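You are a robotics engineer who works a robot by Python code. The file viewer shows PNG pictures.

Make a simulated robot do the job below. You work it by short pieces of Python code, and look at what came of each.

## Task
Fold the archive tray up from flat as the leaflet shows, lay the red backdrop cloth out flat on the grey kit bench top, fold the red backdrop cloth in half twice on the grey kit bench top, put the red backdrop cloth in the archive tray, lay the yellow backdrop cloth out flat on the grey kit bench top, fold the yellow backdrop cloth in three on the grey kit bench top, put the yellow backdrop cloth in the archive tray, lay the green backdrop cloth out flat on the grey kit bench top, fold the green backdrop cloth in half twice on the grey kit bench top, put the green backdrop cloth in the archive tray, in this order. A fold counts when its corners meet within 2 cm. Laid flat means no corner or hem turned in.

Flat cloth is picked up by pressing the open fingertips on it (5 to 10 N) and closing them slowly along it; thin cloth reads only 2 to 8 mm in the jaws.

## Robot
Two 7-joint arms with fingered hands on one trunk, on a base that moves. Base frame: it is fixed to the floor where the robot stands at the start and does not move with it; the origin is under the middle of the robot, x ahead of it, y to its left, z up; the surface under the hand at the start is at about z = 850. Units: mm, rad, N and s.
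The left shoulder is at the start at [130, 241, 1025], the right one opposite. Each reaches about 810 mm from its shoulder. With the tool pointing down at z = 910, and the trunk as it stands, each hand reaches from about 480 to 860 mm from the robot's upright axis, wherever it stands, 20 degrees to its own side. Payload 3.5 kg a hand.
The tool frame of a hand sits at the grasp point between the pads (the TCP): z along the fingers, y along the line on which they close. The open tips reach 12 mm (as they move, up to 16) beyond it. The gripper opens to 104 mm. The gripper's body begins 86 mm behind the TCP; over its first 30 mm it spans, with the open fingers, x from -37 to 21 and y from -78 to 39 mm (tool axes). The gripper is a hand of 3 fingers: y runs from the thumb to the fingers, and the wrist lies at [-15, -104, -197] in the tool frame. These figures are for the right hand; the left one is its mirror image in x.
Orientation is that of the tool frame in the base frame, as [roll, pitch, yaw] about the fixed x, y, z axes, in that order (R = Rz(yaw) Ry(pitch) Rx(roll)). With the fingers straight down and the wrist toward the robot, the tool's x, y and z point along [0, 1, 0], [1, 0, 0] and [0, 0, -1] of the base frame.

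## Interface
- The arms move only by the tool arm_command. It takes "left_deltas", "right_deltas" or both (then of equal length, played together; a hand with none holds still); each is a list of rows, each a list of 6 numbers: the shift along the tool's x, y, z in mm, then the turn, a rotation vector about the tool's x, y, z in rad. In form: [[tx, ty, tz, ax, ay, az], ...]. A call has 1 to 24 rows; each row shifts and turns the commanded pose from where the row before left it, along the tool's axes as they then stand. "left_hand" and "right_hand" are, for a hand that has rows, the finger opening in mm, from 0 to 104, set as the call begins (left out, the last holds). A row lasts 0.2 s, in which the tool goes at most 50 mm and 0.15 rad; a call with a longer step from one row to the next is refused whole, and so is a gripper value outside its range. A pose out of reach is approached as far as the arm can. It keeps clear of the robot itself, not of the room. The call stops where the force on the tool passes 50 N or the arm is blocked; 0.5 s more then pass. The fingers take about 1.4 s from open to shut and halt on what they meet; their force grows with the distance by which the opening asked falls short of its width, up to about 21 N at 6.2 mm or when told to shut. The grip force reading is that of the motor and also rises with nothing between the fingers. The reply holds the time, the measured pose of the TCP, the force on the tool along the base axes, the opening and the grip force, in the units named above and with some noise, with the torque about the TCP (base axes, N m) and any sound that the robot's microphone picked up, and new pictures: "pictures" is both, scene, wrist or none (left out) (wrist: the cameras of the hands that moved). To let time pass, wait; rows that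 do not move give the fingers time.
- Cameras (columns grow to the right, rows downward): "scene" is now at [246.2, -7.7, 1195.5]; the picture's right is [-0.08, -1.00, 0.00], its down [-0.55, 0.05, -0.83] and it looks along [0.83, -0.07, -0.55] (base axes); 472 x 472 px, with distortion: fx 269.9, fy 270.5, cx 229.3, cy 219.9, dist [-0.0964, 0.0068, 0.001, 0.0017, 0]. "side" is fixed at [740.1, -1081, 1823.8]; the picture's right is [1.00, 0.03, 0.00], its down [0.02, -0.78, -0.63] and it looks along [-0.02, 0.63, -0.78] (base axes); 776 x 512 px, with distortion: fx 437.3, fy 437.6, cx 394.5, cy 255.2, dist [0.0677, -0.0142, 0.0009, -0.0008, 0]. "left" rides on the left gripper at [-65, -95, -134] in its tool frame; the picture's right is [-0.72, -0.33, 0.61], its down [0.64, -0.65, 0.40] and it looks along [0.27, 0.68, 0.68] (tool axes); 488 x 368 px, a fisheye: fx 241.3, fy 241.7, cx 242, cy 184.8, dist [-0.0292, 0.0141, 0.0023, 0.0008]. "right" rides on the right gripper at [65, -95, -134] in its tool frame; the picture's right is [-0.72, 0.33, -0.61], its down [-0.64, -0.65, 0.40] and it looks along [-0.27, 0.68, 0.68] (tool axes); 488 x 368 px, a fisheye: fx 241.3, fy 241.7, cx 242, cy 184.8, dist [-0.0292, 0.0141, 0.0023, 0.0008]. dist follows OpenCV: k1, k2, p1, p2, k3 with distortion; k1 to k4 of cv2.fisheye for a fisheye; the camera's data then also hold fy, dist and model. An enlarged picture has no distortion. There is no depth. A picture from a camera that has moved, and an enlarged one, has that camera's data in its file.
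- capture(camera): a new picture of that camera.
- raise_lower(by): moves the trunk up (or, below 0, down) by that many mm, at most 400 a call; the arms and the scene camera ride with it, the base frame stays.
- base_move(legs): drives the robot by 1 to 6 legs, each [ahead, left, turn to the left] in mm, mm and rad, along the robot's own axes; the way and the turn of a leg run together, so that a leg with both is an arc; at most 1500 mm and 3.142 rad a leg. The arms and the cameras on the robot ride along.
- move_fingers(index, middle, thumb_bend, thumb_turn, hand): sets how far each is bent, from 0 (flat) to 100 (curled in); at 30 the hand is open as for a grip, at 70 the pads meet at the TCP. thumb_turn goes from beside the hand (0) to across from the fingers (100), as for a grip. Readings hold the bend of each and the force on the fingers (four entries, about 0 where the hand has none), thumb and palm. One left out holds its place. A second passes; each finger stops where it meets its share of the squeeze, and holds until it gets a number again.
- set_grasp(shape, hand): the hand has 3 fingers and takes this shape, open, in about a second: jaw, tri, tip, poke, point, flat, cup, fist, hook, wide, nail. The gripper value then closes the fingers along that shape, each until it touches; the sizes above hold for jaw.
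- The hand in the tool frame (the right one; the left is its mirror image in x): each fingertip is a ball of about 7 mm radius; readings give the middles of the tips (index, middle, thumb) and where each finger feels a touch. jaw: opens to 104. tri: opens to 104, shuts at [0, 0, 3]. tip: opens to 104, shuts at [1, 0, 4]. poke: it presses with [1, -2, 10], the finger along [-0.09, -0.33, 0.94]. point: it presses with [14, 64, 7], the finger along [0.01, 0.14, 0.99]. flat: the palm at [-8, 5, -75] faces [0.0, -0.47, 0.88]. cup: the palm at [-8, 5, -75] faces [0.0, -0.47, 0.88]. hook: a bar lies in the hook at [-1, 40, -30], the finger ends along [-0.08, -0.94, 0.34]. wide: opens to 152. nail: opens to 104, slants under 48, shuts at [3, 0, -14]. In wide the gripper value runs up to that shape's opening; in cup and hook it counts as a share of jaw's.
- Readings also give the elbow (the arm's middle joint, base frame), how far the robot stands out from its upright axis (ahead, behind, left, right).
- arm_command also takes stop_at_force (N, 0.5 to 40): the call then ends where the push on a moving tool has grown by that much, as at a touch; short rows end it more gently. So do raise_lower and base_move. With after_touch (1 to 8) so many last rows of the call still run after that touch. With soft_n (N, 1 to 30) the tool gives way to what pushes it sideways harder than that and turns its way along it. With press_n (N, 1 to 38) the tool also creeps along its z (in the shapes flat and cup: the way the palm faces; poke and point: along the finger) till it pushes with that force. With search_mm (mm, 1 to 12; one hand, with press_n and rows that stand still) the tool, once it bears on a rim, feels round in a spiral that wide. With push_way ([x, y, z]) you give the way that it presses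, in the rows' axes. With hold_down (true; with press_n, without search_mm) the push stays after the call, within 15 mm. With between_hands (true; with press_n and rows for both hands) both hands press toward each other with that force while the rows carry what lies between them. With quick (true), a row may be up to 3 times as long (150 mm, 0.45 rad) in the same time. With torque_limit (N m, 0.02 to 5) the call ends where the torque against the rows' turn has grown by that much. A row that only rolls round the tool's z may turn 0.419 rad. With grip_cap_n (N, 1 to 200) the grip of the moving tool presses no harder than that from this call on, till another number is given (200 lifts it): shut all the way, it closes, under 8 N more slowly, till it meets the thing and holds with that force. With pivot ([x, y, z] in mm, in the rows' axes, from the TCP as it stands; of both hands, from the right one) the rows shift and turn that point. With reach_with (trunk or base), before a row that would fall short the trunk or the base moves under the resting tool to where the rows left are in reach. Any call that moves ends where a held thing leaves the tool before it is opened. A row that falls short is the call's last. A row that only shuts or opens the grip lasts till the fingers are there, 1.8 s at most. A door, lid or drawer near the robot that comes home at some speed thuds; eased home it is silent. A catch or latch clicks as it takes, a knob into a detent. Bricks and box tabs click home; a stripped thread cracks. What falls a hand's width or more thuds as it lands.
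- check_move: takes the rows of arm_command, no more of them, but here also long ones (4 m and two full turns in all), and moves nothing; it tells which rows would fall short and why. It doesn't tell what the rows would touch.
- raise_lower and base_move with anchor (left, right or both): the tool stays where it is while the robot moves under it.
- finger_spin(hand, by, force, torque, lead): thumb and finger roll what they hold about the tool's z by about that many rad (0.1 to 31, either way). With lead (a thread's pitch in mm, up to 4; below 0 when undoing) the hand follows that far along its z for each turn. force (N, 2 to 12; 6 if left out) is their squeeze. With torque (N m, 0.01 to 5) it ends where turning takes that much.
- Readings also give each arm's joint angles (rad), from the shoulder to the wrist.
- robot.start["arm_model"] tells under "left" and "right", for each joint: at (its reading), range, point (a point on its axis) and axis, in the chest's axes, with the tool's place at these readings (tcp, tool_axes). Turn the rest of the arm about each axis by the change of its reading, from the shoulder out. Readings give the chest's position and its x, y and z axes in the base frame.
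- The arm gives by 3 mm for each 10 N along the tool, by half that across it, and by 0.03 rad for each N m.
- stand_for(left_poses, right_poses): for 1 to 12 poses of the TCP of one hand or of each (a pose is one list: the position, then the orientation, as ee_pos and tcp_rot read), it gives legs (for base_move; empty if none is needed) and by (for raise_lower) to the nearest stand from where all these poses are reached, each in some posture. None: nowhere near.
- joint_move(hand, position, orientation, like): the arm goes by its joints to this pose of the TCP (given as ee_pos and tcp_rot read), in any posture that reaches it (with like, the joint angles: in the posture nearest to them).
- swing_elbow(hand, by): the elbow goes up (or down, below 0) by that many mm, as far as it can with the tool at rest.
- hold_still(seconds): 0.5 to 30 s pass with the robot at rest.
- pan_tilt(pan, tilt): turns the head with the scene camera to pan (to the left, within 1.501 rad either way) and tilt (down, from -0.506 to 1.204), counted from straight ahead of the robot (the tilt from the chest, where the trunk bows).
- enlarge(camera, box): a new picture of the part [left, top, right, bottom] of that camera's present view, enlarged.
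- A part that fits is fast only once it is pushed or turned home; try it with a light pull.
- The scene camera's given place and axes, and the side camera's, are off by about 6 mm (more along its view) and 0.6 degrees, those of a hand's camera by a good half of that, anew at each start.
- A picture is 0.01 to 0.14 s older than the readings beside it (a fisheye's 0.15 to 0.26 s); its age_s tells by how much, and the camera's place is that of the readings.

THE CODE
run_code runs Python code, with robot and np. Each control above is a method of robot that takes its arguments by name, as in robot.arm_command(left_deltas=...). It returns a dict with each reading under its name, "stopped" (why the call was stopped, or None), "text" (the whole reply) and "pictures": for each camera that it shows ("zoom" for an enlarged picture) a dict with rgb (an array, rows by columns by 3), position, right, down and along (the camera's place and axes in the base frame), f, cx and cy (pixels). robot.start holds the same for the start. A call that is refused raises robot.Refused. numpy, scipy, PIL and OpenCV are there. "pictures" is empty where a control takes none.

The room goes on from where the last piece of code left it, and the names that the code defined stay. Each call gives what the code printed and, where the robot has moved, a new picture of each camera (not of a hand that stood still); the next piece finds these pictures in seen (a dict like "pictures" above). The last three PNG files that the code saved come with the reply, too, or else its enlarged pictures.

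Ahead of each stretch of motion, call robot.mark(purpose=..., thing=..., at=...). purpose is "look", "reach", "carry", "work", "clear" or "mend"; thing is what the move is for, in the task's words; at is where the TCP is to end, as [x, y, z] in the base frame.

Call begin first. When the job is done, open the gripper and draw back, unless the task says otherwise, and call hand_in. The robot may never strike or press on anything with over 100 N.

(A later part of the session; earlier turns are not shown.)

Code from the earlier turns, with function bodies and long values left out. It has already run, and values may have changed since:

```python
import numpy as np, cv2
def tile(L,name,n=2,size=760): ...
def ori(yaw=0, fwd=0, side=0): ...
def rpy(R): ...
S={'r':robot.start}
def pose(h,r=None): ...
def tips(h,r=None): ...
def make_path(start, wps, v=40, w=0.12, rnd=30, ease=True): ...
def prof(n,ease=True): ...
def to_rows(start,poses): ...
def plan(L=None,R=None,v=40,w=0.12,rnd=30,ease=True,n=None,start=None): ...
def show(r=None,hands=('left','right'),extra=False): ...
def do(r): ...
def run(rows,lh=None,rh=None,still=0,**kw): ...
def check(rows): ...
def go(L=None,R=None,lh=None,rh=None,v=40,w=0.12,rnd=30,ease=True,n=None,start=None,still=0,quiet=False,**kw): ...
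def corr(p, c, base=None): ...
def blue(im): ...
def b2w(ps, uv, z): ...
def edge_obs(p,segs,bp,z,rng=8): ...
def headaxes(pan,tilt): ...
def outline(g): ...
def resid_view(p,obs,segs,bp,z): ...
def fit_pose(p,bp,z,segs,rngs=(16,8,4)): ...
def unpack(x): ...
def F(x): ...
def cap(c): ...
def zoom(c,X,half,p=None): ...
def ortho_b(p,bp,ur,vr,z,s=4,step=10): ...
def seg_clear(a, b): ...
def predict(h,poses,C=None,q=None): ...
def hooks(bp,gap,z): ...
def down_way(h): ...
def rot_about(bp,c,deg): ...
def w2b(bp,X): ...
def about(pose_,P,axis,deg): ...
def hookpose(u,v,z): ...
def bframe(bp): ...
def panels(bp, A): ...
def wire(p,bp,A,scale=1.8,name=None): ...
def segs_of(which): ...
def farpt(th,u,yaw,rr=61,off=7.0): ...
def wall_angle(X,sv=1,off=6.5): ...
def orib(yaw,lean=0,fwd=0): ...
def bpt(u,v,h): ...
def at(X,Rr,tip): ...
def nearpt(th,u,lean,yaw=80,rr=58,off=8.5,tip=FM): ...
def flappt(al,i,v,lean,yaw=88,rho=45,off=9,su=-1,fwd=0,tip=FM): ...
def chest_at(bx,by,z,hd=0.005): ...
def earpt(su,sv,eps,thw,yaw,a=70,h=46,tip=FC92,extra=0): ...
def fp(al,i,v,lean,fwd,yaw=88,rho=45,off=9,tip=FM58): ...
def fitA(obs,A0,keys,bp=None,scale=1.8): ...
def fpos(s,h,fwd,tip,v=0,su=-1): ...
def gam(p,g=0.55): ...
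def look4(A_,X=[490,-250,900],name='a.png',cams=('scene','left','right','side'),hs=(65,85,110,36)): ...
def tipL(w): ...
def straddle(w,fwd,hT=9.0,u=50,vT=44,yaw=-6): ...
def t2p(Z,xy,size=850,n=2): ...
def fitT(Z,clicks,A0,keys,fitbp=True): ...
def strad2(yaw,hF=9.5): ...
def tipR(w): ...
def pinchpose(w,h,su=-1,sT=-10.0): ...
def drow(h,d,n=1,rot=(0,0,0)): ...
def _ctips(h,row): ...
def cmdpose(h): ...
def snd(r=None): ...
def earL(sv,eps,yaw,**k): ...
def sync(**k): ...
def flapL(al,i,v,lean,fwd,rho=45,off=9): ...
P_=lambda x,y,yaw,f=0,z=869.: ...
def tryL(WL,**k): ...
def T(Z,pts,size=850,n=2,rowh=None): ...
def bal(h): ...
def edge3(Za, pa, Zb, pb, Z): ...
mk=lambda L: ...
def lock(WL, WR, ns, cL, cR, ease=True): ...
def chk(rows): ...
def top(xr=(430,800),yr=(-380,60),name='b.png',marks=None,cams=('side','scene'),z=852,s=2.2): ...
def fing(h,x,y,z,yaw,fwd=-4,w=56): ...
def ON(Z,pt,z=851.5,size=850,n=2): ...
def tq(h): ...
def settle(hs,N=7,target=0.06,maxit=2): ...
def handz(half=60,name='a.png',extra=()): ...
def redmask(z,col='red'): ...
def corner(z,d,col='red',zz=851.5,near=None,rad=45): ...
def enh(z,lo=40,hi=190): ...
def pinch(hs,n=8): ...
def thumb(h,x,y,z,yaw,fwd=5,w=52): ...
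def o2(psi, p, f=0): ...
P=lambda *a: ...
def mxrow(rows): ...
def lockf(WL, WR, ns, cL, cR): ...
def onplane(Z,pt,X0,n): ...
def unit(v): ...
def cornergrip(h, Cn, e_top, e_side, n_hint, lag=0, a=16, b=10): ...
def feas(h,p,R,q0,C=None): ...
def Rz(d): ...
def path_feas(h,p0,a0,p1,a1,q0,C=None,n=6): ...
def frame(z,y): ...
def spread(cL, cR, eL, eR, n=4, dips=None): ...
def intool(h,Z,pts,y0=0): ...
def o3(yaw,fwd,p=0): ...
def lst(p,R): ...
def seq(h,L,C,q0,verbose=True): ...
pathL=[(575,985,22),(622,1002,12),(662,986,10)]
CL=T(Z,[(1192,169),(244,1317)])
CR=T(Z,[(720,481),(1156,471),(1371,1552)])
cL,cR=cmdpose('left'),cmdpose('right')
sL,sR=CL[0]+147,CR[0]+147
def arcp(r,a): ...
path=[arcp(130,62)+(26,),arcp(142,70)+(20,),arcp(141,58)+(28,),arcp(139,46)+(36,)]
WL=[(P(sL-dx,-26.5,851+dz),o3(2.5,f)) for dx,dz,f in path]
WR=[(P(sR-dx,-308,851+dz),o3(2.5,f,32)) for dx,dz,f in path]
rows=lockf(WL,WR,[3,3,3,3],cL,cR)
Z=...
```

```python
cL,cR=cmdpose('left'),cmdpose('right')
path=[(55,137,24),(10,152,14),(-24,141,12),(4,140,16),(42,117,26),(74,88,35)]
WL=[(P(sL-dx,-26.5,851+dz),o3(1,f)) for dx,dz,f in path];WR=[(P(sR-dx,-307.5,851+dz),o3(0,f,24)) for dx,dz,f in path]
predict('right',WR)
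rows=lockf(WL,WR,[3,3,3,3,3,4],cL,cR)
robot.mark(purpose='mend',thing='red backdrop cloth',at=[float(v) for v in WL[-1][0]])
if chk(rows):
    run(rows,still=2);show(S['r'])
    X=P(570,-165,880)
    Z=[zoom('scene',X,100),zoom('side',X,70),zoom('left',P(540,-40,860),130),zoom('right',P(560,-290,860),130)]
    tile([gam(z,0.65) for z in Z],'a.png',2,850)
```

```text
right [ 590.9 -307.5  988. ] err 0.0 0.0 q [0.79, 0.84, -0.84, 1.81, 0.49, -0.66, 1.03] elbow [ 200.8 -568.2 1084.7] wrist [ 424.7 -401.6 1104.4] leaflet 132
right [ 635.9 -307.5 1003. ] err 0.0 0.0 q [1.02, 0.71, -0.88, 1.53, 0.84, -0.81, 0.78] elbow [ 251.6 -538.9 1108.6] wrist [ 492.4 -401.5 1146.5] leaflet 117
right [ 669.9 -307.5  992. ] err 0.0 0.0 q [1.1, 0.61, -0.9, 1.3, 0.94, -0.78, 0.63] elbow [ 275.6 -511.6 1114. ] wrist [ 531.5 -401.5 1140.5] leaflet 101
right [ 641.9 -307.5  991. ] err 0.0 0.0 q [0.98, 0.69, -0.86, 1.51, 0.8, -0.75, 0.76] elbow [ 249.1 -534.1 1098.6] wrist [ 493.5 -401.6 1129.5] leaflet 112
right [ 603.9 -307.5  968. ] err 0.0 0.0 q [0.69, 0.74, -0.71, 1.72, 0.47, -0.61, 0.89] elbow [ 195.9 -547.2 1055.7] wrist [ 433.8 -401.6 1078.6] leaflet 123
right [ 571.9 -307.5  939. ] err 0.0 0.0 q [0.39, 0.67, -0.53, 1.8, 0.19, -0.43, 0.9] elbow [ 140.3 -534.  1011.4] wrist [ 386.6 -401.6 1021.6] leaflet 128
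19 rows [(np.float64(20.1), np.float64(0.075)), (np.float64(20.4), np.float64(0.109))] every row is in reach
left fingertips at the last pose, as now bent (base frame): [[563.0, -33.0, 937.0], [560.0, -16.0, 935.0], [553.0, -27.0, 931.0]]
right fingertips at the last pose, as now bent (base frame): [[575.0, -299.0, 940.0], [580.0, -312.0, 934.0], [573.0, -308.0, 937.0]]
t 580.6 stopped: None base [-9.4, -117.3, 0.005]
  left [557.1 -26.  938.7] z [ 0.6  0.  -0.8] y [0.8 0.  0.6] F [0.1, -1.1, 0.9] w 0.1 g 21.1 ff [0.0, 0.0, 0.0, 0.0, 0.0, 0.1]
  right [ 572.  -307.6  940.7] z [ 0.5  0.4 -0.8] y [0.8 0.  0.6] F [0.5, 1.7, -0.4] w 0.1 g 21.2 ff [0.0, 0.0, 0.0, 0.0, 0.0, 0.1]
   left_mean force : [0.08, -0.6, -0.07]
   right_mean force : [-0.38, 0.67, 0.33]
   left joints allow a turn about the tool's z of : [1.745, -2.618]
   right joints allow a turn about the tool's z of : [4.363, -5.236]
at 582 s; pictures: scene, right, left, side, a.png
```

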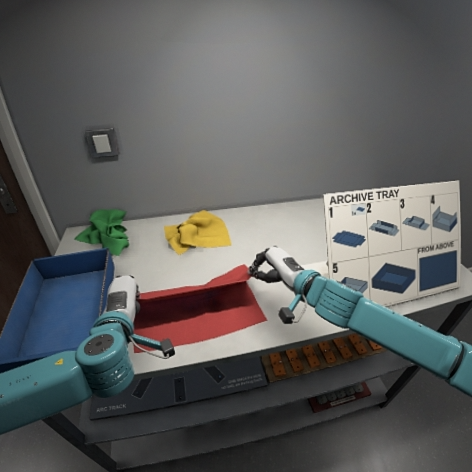

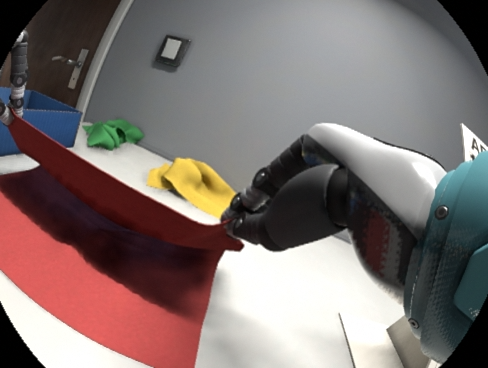

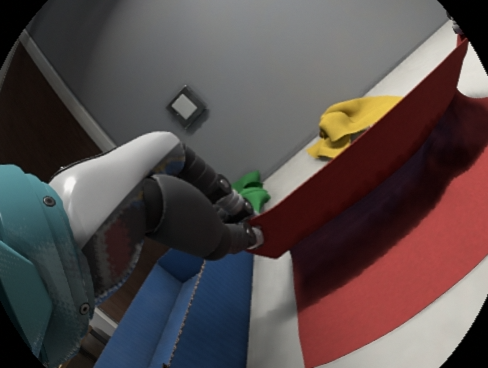

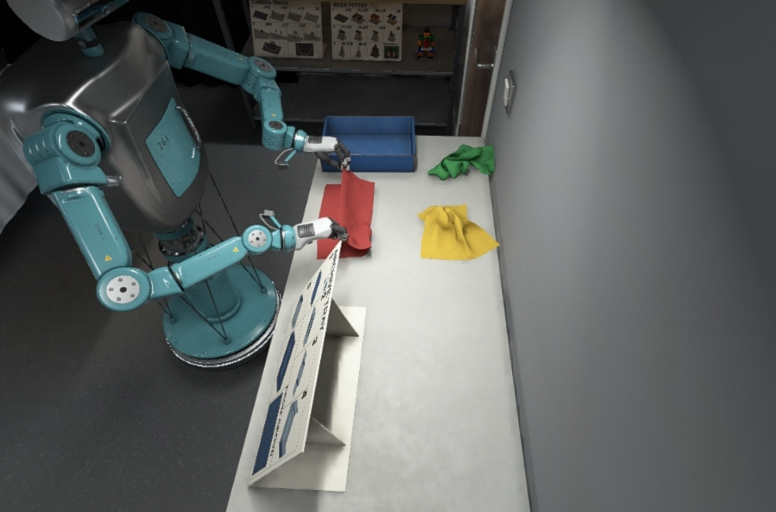

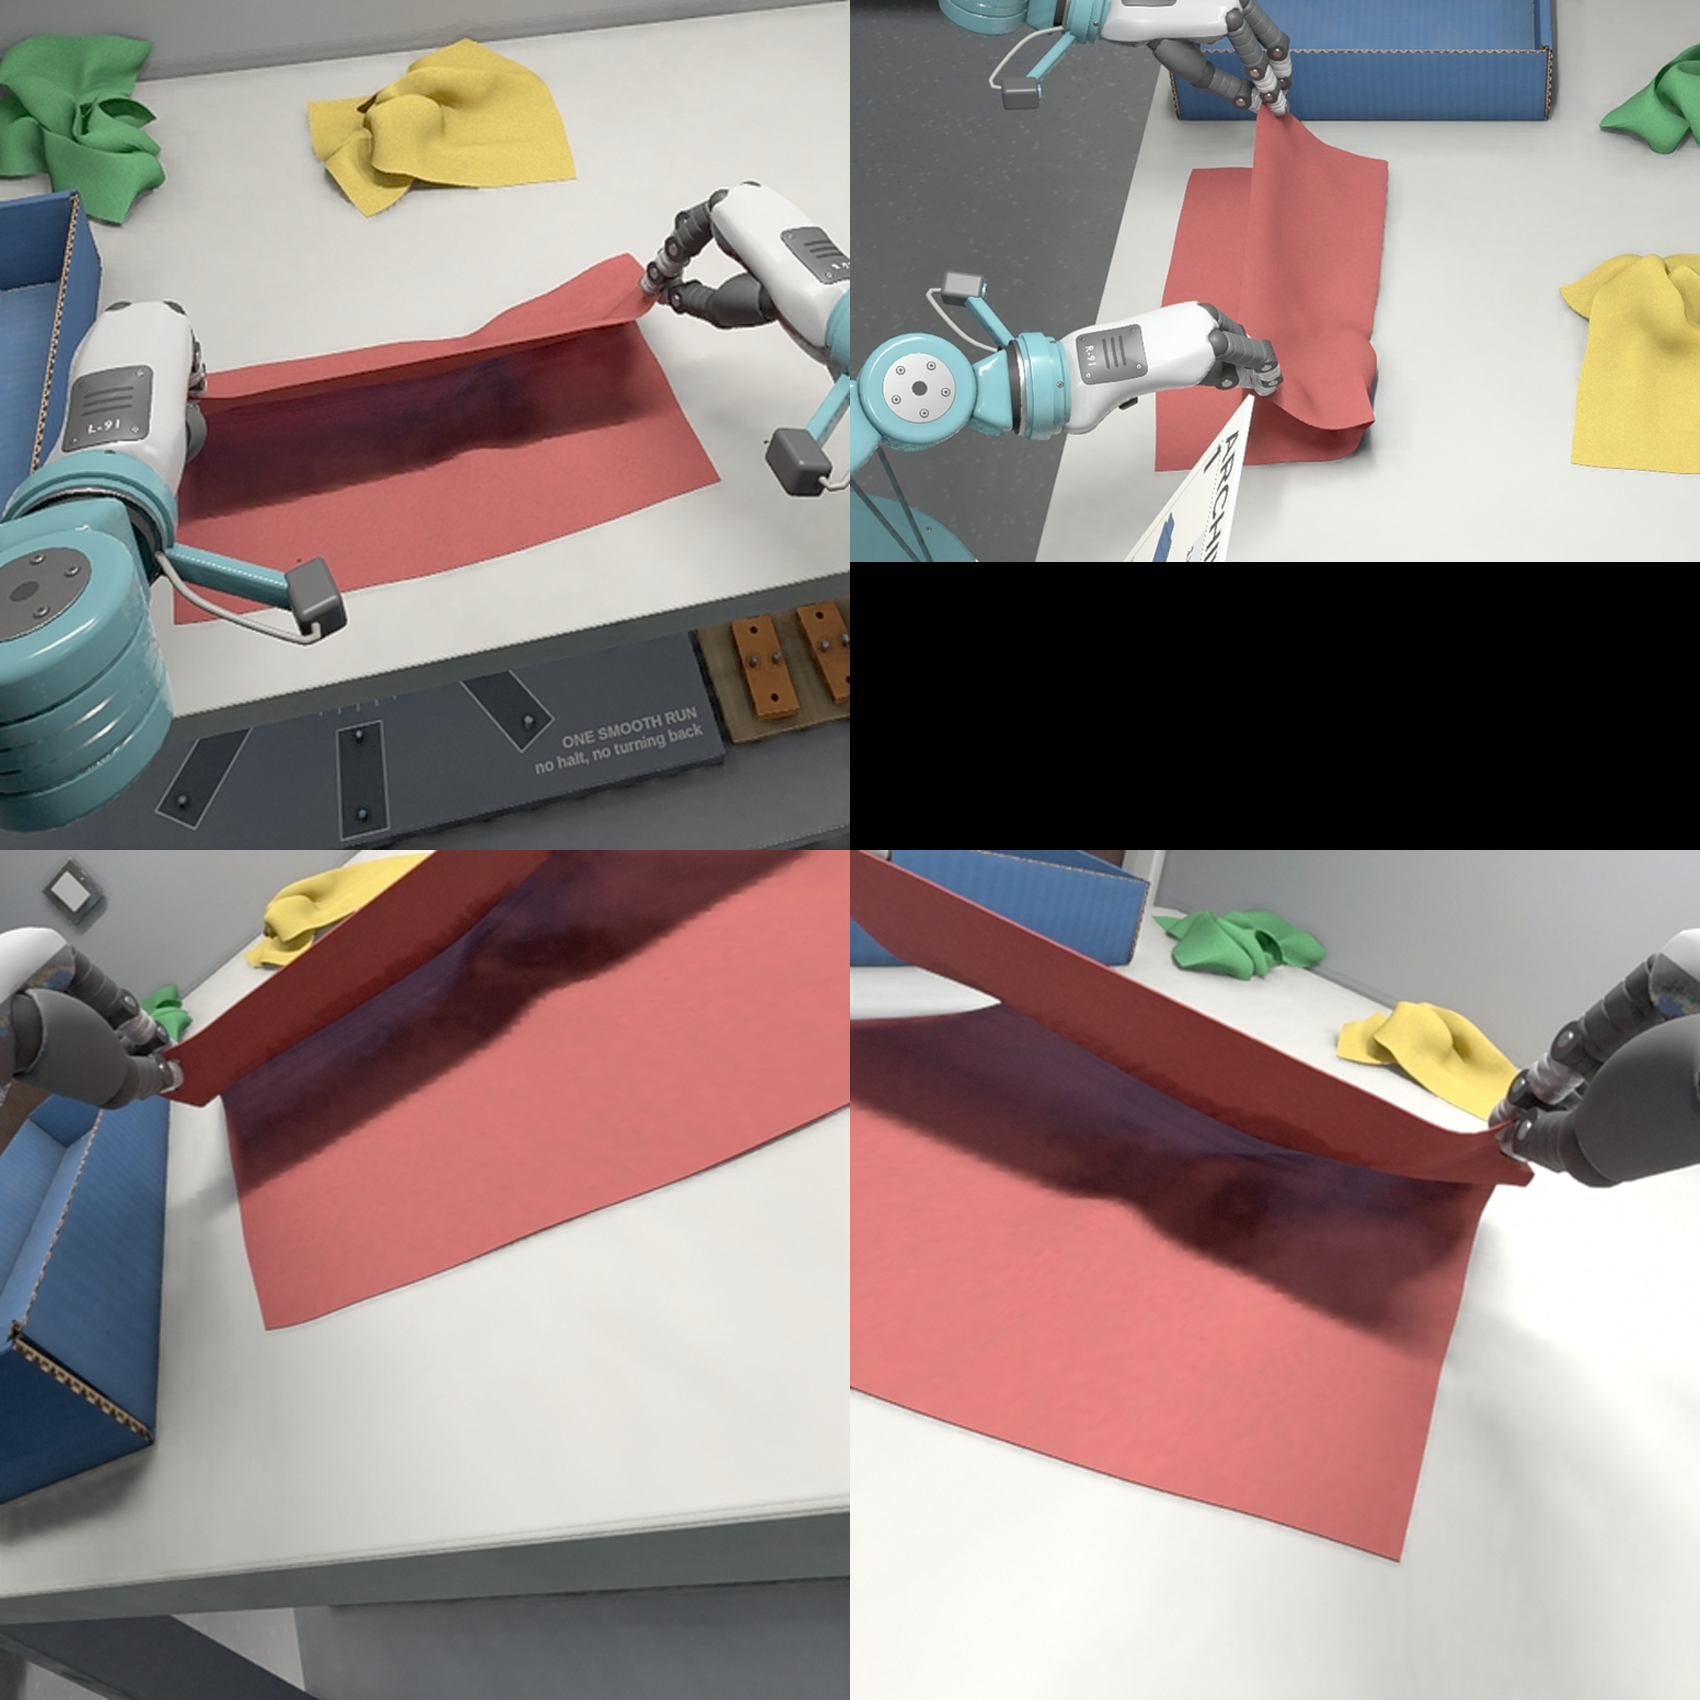

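```python
CL=T(Z,[(176,623),(1193,169),(267,1329)])
CR=T(Z,[(720,481),(1156,471),(1400,1561)])
cL,cR=cmdpose('left'),cmdpose('right')
u=unit(CL-CR);u[2]=0;v=P(u[1],-u[0],0);print(u,v)
eL=CL+v*13-u*18;eR=CR+v*13+u*11
print(eL,eR,np.linalg.norm(eL-eR))
WL=[(P(eL[0]+27,-26.5,899),o3(2,42)),(P(eL[0],eL[1],869),o3(2.5,46))]
WR=[(P(eR[0]+27,-308.5,899),o3(2,42,28)),(P(eR[0],max(eR[1],-309),869),o3(2.5,46,30))]
predict('right',WR);predict('left',WL)
rows=lockf(WL,WR,[4,5],cL,cR)
robot.mark(purpose='work',thing='red backdrop cloth',at=[float(v_) for v_ in WL[-1][0]])
if chk(rows):
    run(rows,still=2);show(S['r'],extra=True)
    X=P(570,-165,880)
    Z=[zoom('scene',X,100),zoom('side',X,70),zoom('left',pose('left')[0],70),zoom('right',pose('right')[0],70)]
    tile([gam(z,0.65) for z in Z],'a.png',2,850)
```

```text
[485.3  -9.8 849.8] [0.9 0.6 1.4] [[484.7, -11.0], [485.9, -11.9], [484.6, -9.0]]
[ 498.4 -321.9  849.3] [0.7 0.4 0.8] [[496.8, -320.8], [498.9, -322.8], [497.6, -322.6]]
[-0.  1.  0.] [1. 0. 0.]
[499.1 -27.3 849.8] [ 510.9 -310.4  849.3] 283.3692113951984
right [ 537.9 -308.5  899. ] err 0.0 0.0 q [0.21, 0.65, -0.48, 1.71, -0.16, -0.07, 1.15] elbow [  99.  -531.6  996.5] wrist [ 352.3 -421.1  953.2] leaflet 118
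right [ 510.9 -309.   869. ] err 0.0 0.0 q [0.08, 0.56, -0.37, 1.63, -0.2, 0.15, 1.06] elbow [  67.4 -509.5  977.7] wrist [ 326.  -428.9  907.2] leaflet 116
left [526.1 -26.5 899. ] err 0.0 0.0 q [0.86, 0.5, -1.53, 1.81, -0.61, -1.36, 1.69] elbow [ 237.2  242.1 1039.3] wrist [316.1 -18.7 975.7] leaflet 450
left [499.1 -27.3 869. ] err 0.0 0.0 q [0.78, 0.48, -1.6, 1.75, -0.79, -1.41, 1.8] elbow [ 219.8  235.6 1020.4] wrist [284.2 -21.5 930.9] leaflet 448
9 rows [(np.float64(14.3), np.float64(0.037)), (np.float64(15.1), np.float64(0.047))] every row is in reach
left fingertips at the last pose, as now bent (base frame): [[504.0, -34.0, 868.0], [501.0, -17.0, 866.0], [496.0, -28.0, 861.0]]
right fingertips at the last pose, as now bent (base frame): [[512.0, -301.0, 870.0], [520.0, -313.0, 865.0], [512.0, -309.0, 867.0]]
t 582.8 stopped: stopped in row 4 (left hand): the force on the tool passed its limit at 67 N (the readings are from after the stop); the commanded pose is now the measured one base [-9.4, -117.3, 0.005]
  left [542.  -26.5 917.6] z [ 0.6  0.  -0.8] y [0.8 0.  0.6] F [-0.3, -1.1, -0.1] w 0.1 g 21.6 ff [0.0, 0.1, 0.0, 0.0, 0.1, 0.1]
    q [0.909, 0.504, -1.466, 1.834, -0.476, -1.339, 1.606] elbow [247.8, 243.6, 1051.9] tips [[547.2, -32.8, 916.7], [544.4, -15.7, 914.7], [538.9, -26.5, 911.0]]
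  right [ 553.9 -309.2  918.1] z [ 0.6  0.5 -0.7] y [0.8 0.  0.6] F [-0.4, 0.7, -0.6] w 0.1 g 21.0 ff [0.0, 0.1, 0.1, 0.0, 0.0, 0.0]
    q [0.335, 0.733, -0.6, 1.766, -0.155, -0.243, 1.265] elbow [124.4, -549.9, 1018.6] tips [[556.3, -301.0, 919.2], [562.3, -313.9, 912.8], [554.9, -309.2, 916.2]]
   left joints allow a turn about the tool's z of : [1.92, -2.443]
   right joints allow a turn about the tool's z of : [2.967, -5.061]
   stops so far : 1, the hardest at 67 N
   stopped in row 4 (left hand) : the force on the tool passed its limit at 67 N (the readings are from after the stop); the commanded pose is now the measured one
at 585 s; hardest force stop 67 N; pictures: scene, right, left, side, a.png
```

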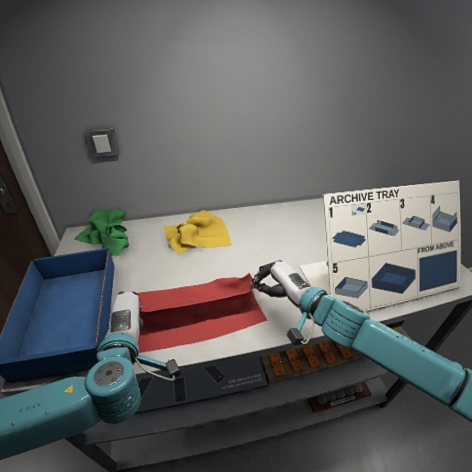

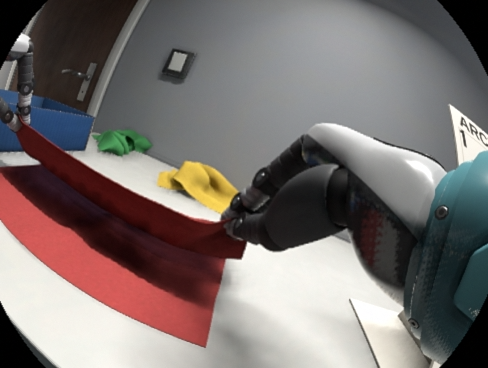

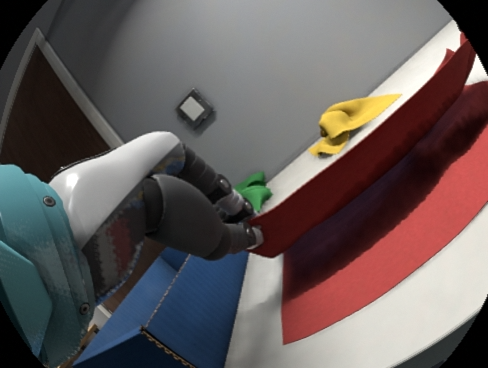

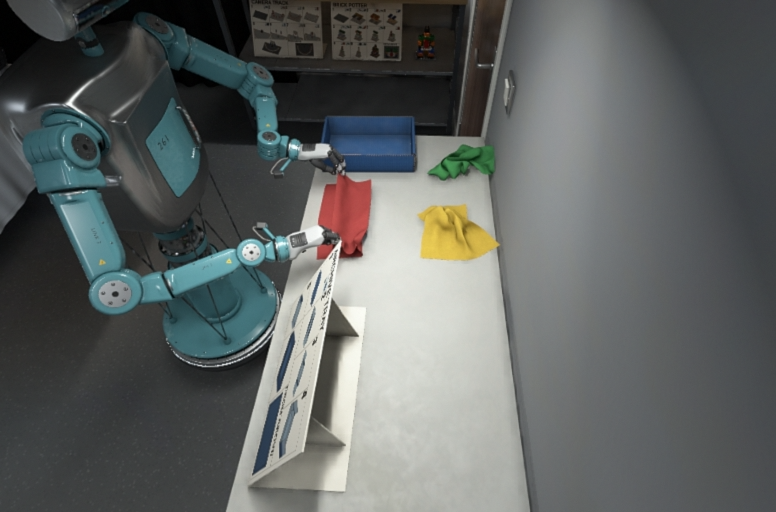

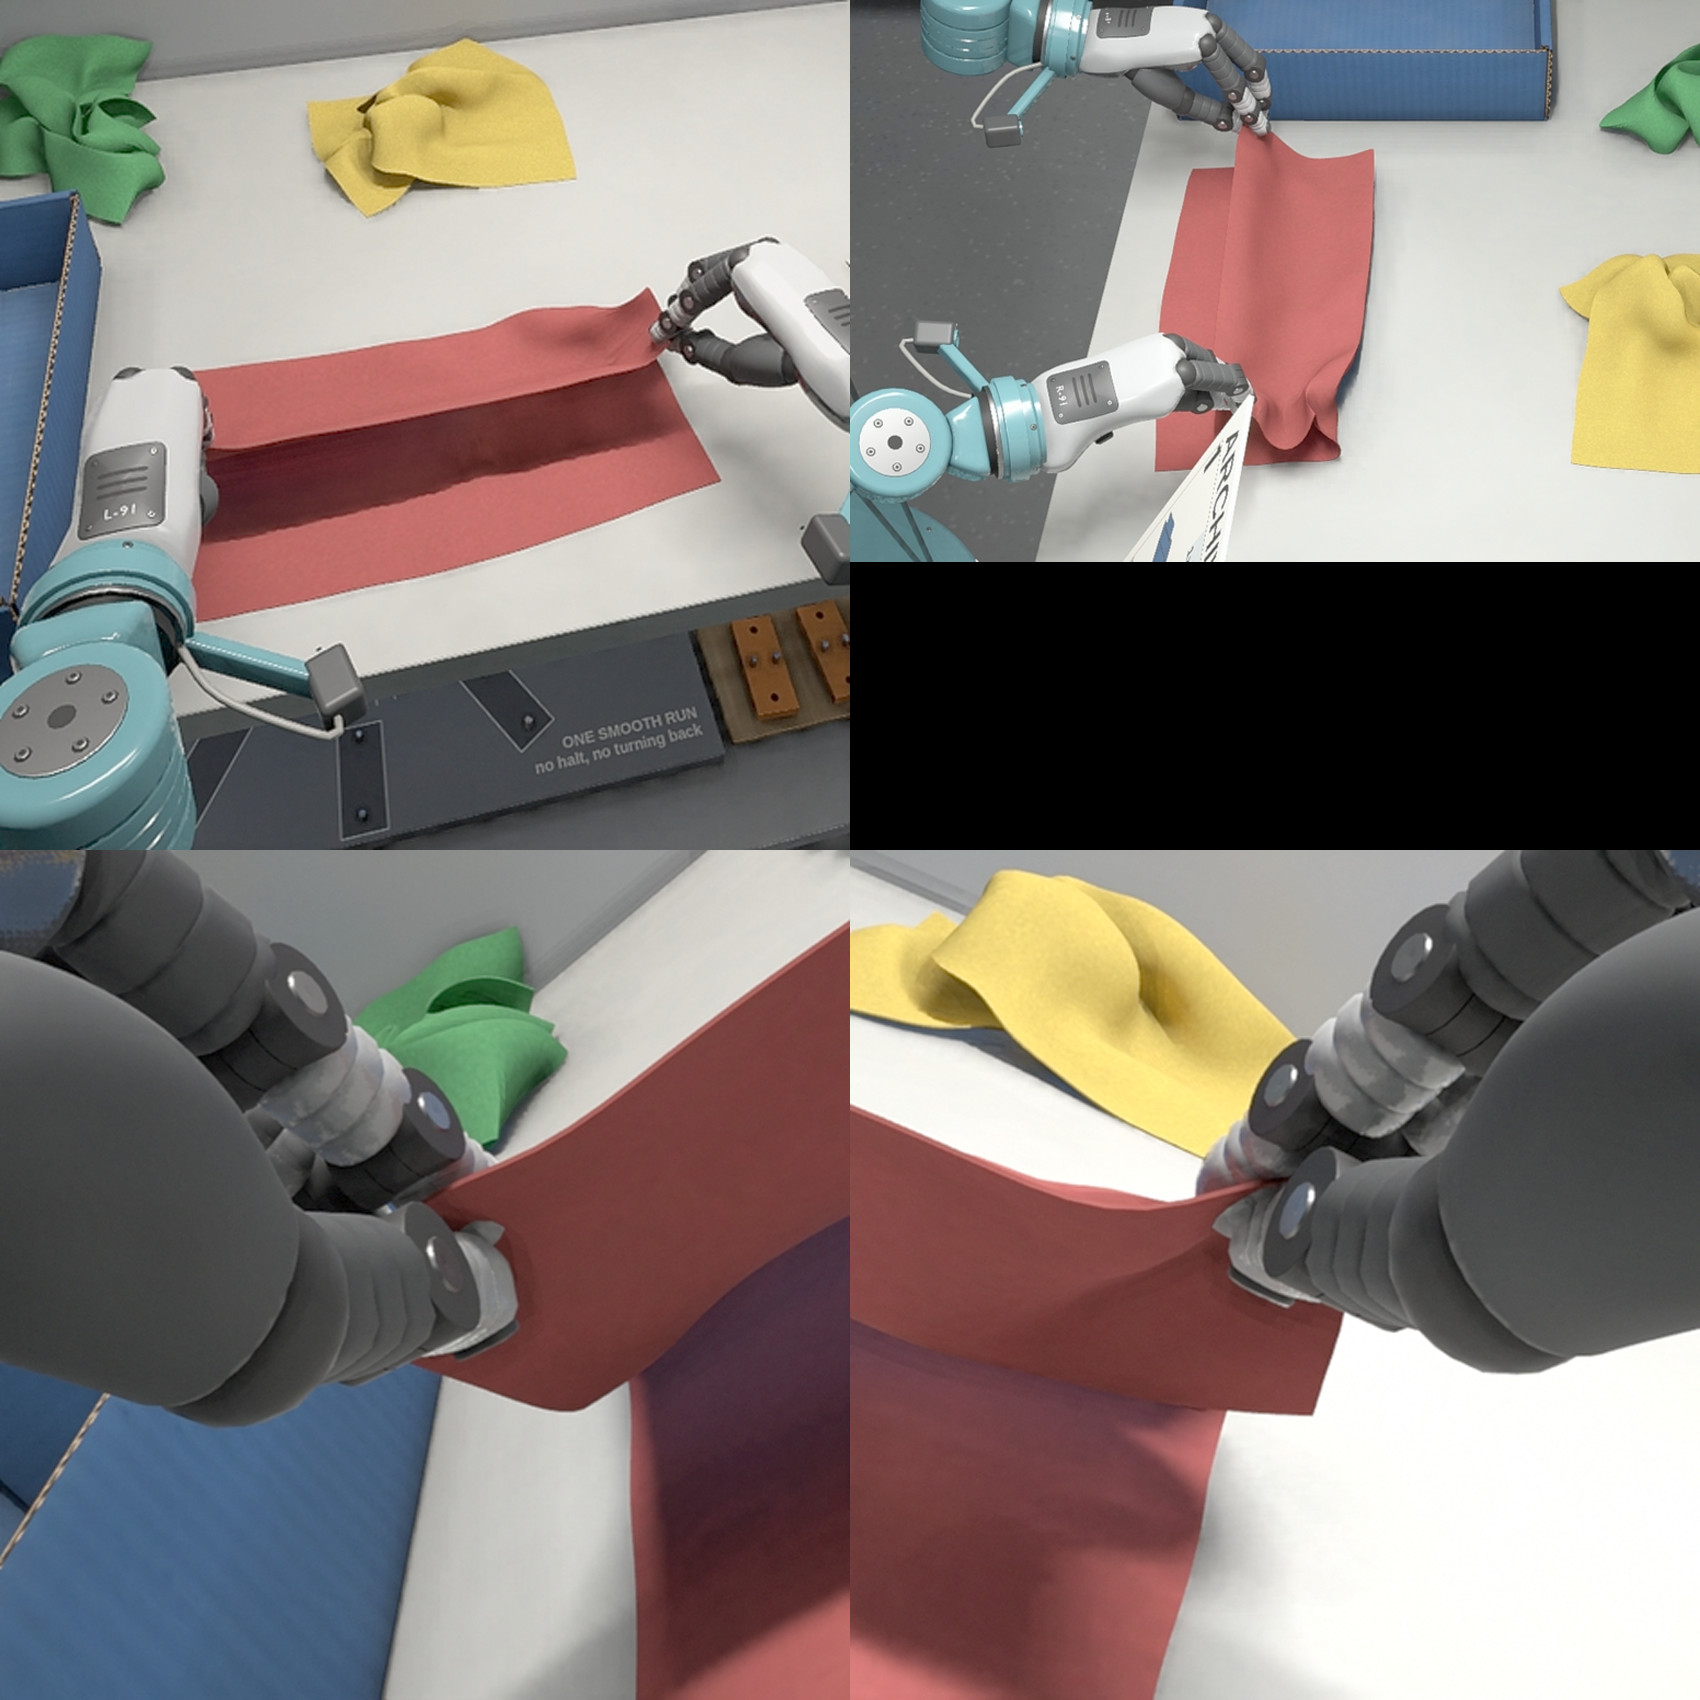

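```python
print(S['r']['text'])
for p_ in (10,16,22):
    predict('right',[(P(532,-307,893),o3(0,42,p_)),(P(511,-307,869),o3(0,44,p_))])
Z=[zoom('side',P(420,0,930),55),zoom('scene',P(440,20,900),70),zoom('right',P(440,0,930),70),zoom('left',P(480,30,880),120)]
tile([gam(z,0.65) for z in Z],'a.png',2,850)
```

```text
t: 582.8
left_ee_pos: [542.0, -26.5, 917.6]
left_tcp_rot: [2.465, -0.001, 1.602]
left_contact_force: [-0.3, -1.1, -0.1]
left_wrist_torque: [-0.02, 0.03, -0.03]
left_width: 0.1
left_grasp_force: 21.6
left_shape: jaw
left_bend: [69.0, 71.0, 70.0, 100.0]
left_finger forces: [0.0, 0.1, 0.0, 0.0, 0.1, 0.1]
left_fingertips: [[-6.5, 3.3, 3.8], [10.7, 0.3, 4.0], [0.1, -6.5, 3.2]]
left_joint angles: [0.909, 0.504, -1.466, 1.834, -0.476, -1.339, 1.606]
left_elbow: [247.8, 243.6, 1051.9]
right_ee_pos: [553.9, -309.2, 918.1]
right_tcp_rot: [2.414, -0.35, 1.888]
right_contact_force: [-0.4, 0.7, -0.6]
right_wrist_torque: [0.01, 0.01, -0.02]
right_width: 0.1
right_grasp_force: 21.0
right_shape: jaw
right_bend: [70.0, 70.0, 70.0, 100.0]
right_finger forces: [0.0, 0.1, 0.1, 0.0, 0.0, 0.0]
right_fingertips: [[7.0, 2.7, 4.2], [-8.5, 3.2, 6.2], [-1.0, -0.4, 1.9]]
right_joint angles: [0.335, 0.733, -0.6, 1.766, -0.155, -0.243, 1.265]
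right_elbow: [124.4, -549.9, 1018.6]
left joints allow a turn about the tool's z of: [1.92, -2.443]
right joints allow a turn about the tool's z of: [2.967, -5.061]
trunk travel left (down, up): [-335.0, 419.0]
robot x, y, heading: [-9.4, -117.3, 0.005]
stands out: [589.0, 240.0, 421.0, 508.0]
chest position: [25.9, -118.3, 1241.7]
chest axes: [[0.9949, 0.0042, -0.1011], [-0.0042, 1.0, -0.0001], [0.1011, 0.0006, 0.9949]]
head pan, tilt: [-0.248, 0.6]
stops so far: 1, the hardest at 67 N
stopped in row 4 (left hand): the force on the tool passed its limit at 67 N (the readings are from after the stop); the commanded pose is now the measured one
right [ 532. -307.  893.] err 0.0 0.0 q [0.14, 0.52, -0.49, 1.87, -0.56, -0.5, 1.2] elbow [  84.2 -496.6  972.5] wrist [ 326.2 -356.2  965.5] leaflet 153
right [ 511. -307.  869.] err 0.0 0.0 q [0.01, 0.42, -0.39, 1.84, -0.75, -0.35, 1.24] elbow [  48.5 -470.7  958.2] wrist [ 302.8 -356.2  934.3] leaflet 155
right [ 532. -307.  893.] err 0.0 0.0 q [0.13, 0.55, -0.45, 1.84, -0.47, -0.36, 1.2] elbow [  82.1 -504.2  976.3] wrist [ 330.3 -376.   960.9] leaflet 145
right [ 511. -307.  869.] err 0.0 0.0 q [0.0, 0.43, -0.34, 1.8, -0.6, -0.22, 1.18] elbow [  47.4 -475.6  960.2] wrist [ 307.1 -376.   929.8] leaflet 147
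right [ 532. -307.  893.] err 0.0 0.0 q [0.14, 0.58, -0.44, 1.79, -0.36, -0.23, 1.2] elbow [  83.3 -512.6  981.3] wrist [ 335.8 -395.   954.8] leaflet 136
right [ 511. -307.  869.] err 0.0 0.0 q [0.02, 0.47, -0.33, 1.76, -0.45, -0.1, 1.15] elbow [  51.6 -486.6  965.1] wrist [ 312.8 -395.   923.9] leaflet 137
at 585 s; pictures: a.png
```

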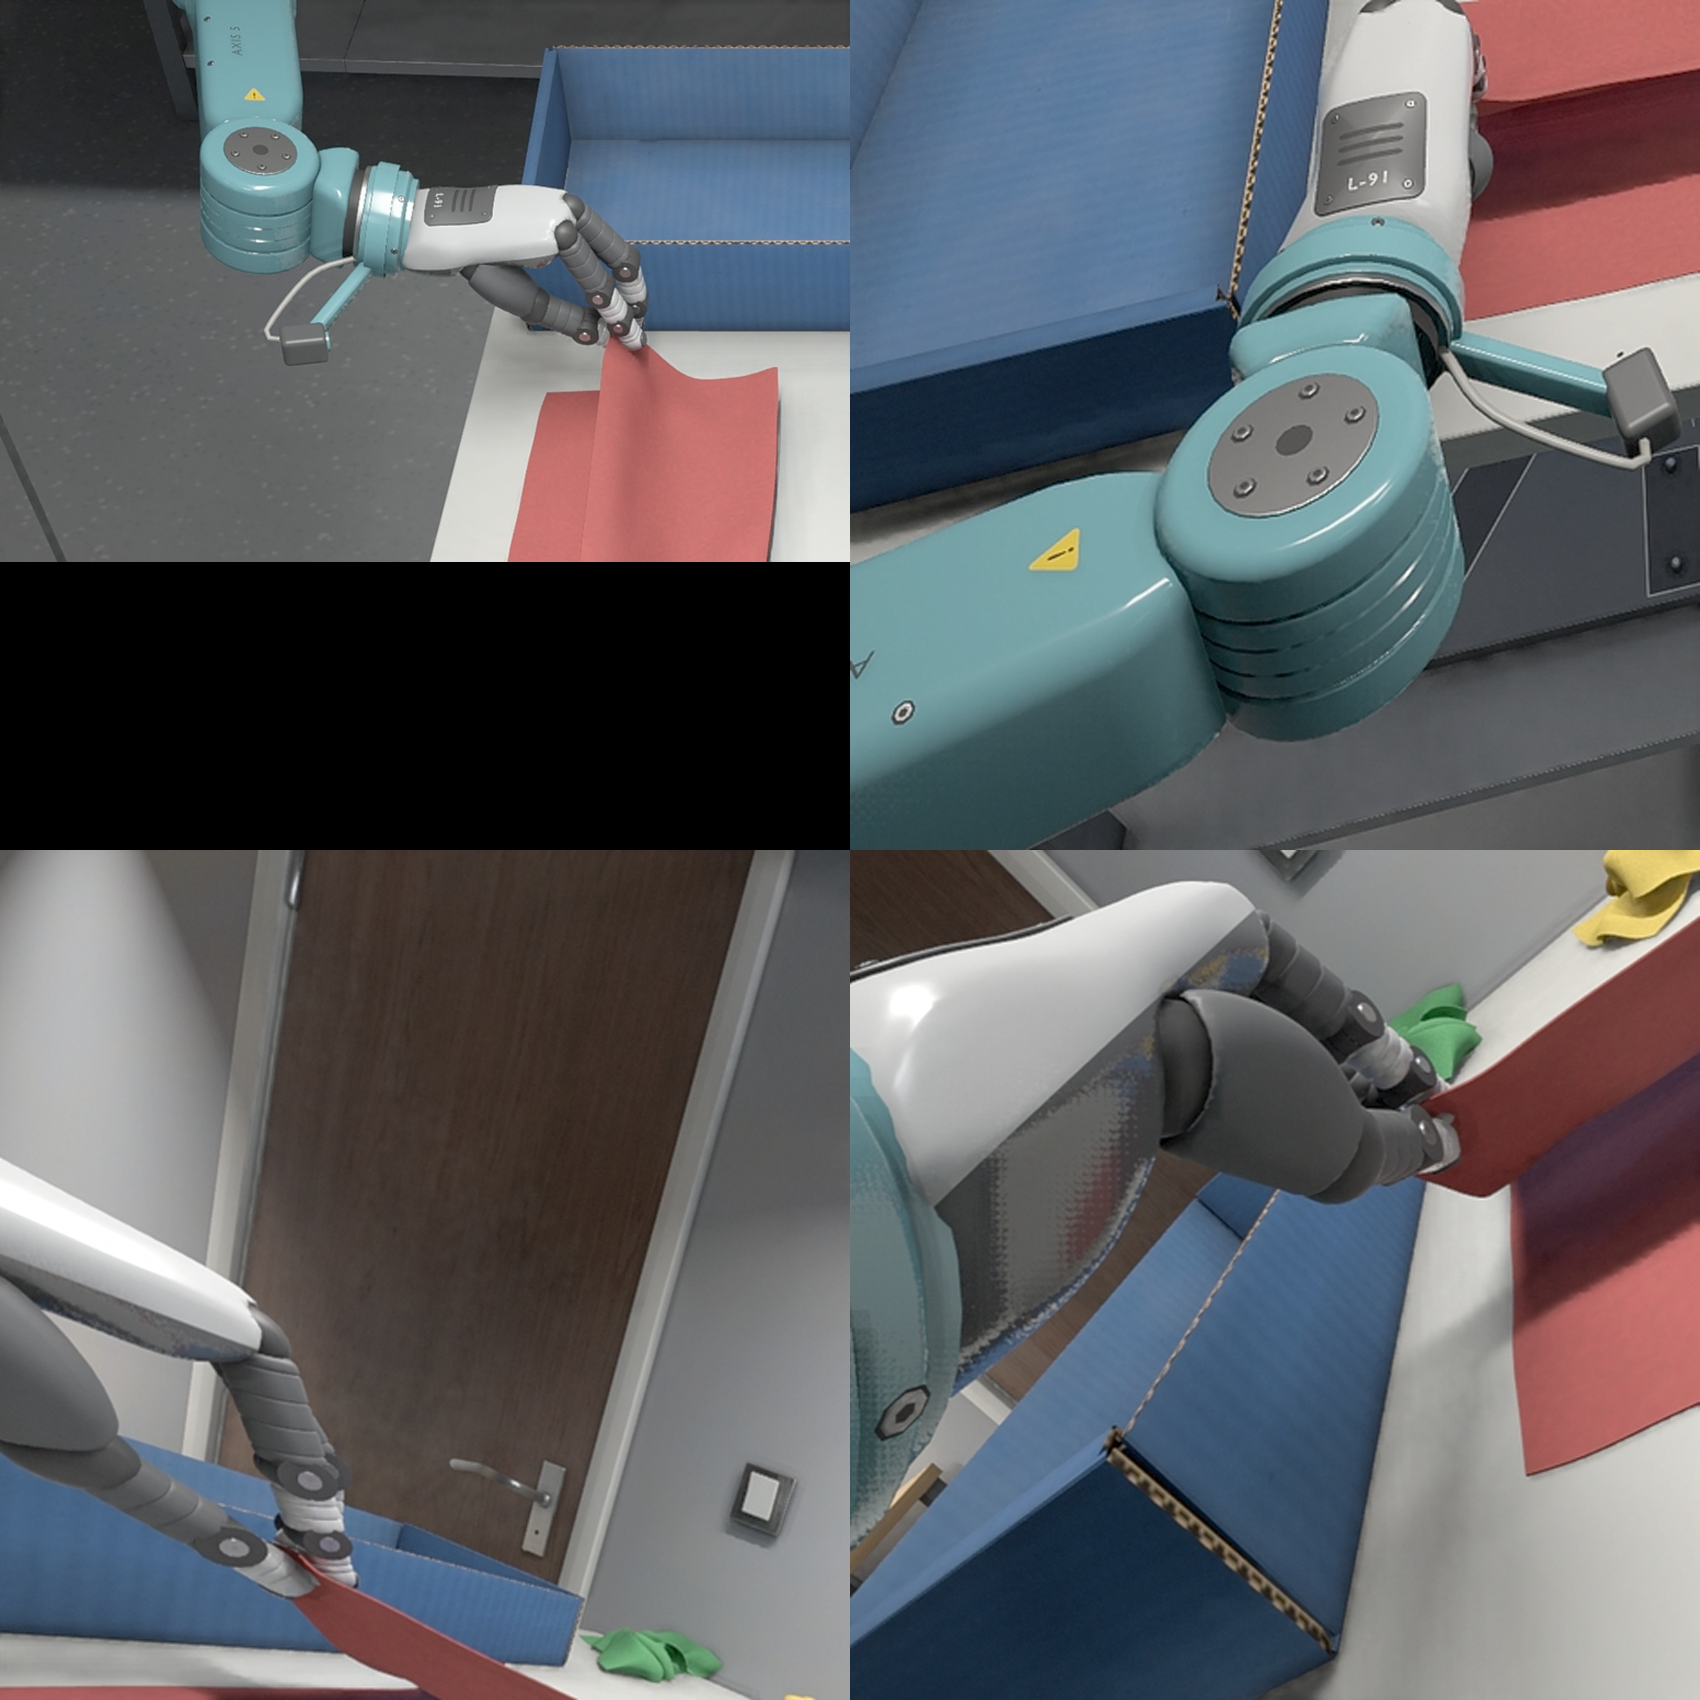

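```python
cL,cR=cmdpose('left'),cmdpose('right')
WL=[(P(520,-28,892),o3(2,43)),(P(499,-28,869.5),o3(2.5,46))]
WR=[(P(532,-307.5,892),o3(0,42,22)),(P(511,-307.5,869.5),o3(0,45,20))]
rows=lockf(WL,WR,[4,4],cL,cR)
if chk(rows):
    run(rows,lh=0,rh=0,still=2,stop_at_force=10,grip_cap_n=11);show(S['r'],extra=True)
    X=P(570,-165,880)
    Z=[zoom('scene',X,100),zoom('side',X,70),zoom('left',pose('left')[0],70),zoom('right',pose('right')[0],70)]
    tile([gam(z,0.65) for z in Z],'a.png',2,850)
```

```text
8 rows [(np.float64(8.7), np.float64(0.021)), (np.float64(8.6), np.float64(0.031))] every row is in reach
left fingertips at the last pose, as now bent (base frame): [[505.0, -34.0, 870.0], [502.0, -17.0, 867.0], [496.0, -28.0, 862.0]]
right fingertips at the last pose, as now bent (base frame): [[514.0, -300.0, 870.0], [519.0, -313.0, 866.0], [512.0, -308.0, 867.0]]
t 588.2 stopped: None base [-9.4, -117.3, 0.005]
  left [500.1 -28.4 870.6] z [ 0.7  0.  -0.7] y [0.7 0.  0.7] F [0.3, -1.4, -0.5] w 0.1 g 11.3 ff [0.0, 0.0, 0.0, 0.0, 0.1, 0.1]
    q [0.763, 0.478, -1.567, 1.756, -0.798, -1.4, 1.784] elbow [215.0, 235.8, 1015.5] tips [[504.9, -37.0, 870.2], [503.8, -18.7, 866.9], [496.3, -28.8, 862.5]]
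  right [ 509.7 -307.6  868.9] z [ 0.7  0.3 -0.7] y [0.7 0.  0.7] F [0.6, 1.1, 0.1] w 0.1 g 10.5 ff [0.0, 0.0, 0.0, 0.1, 0.1, 0.1]
    q [0.002, 0.436, -0.305, 1.766, -0.506, -0.103, 1.138] elbow [48.5, -479.5, 959.2] tips [[513.2, -301.4, 868.7], [516.4, -315.8, 863.8], [509.5, -308.6, 863.9]]
   left_mean force : [-0.25, -0.61, -0.03]
   right_mean force : [-0.44, 1.29, 0.12]
   left joints allow a turn about the tool's z of : [2.094, -2.094]
   right joints allow a turn about the tool's z of : [0.873, -4.887]
   stops so far : 1, the hardest at 67 N
at 593 s; pictures: scene, right, left, side, a.png
```

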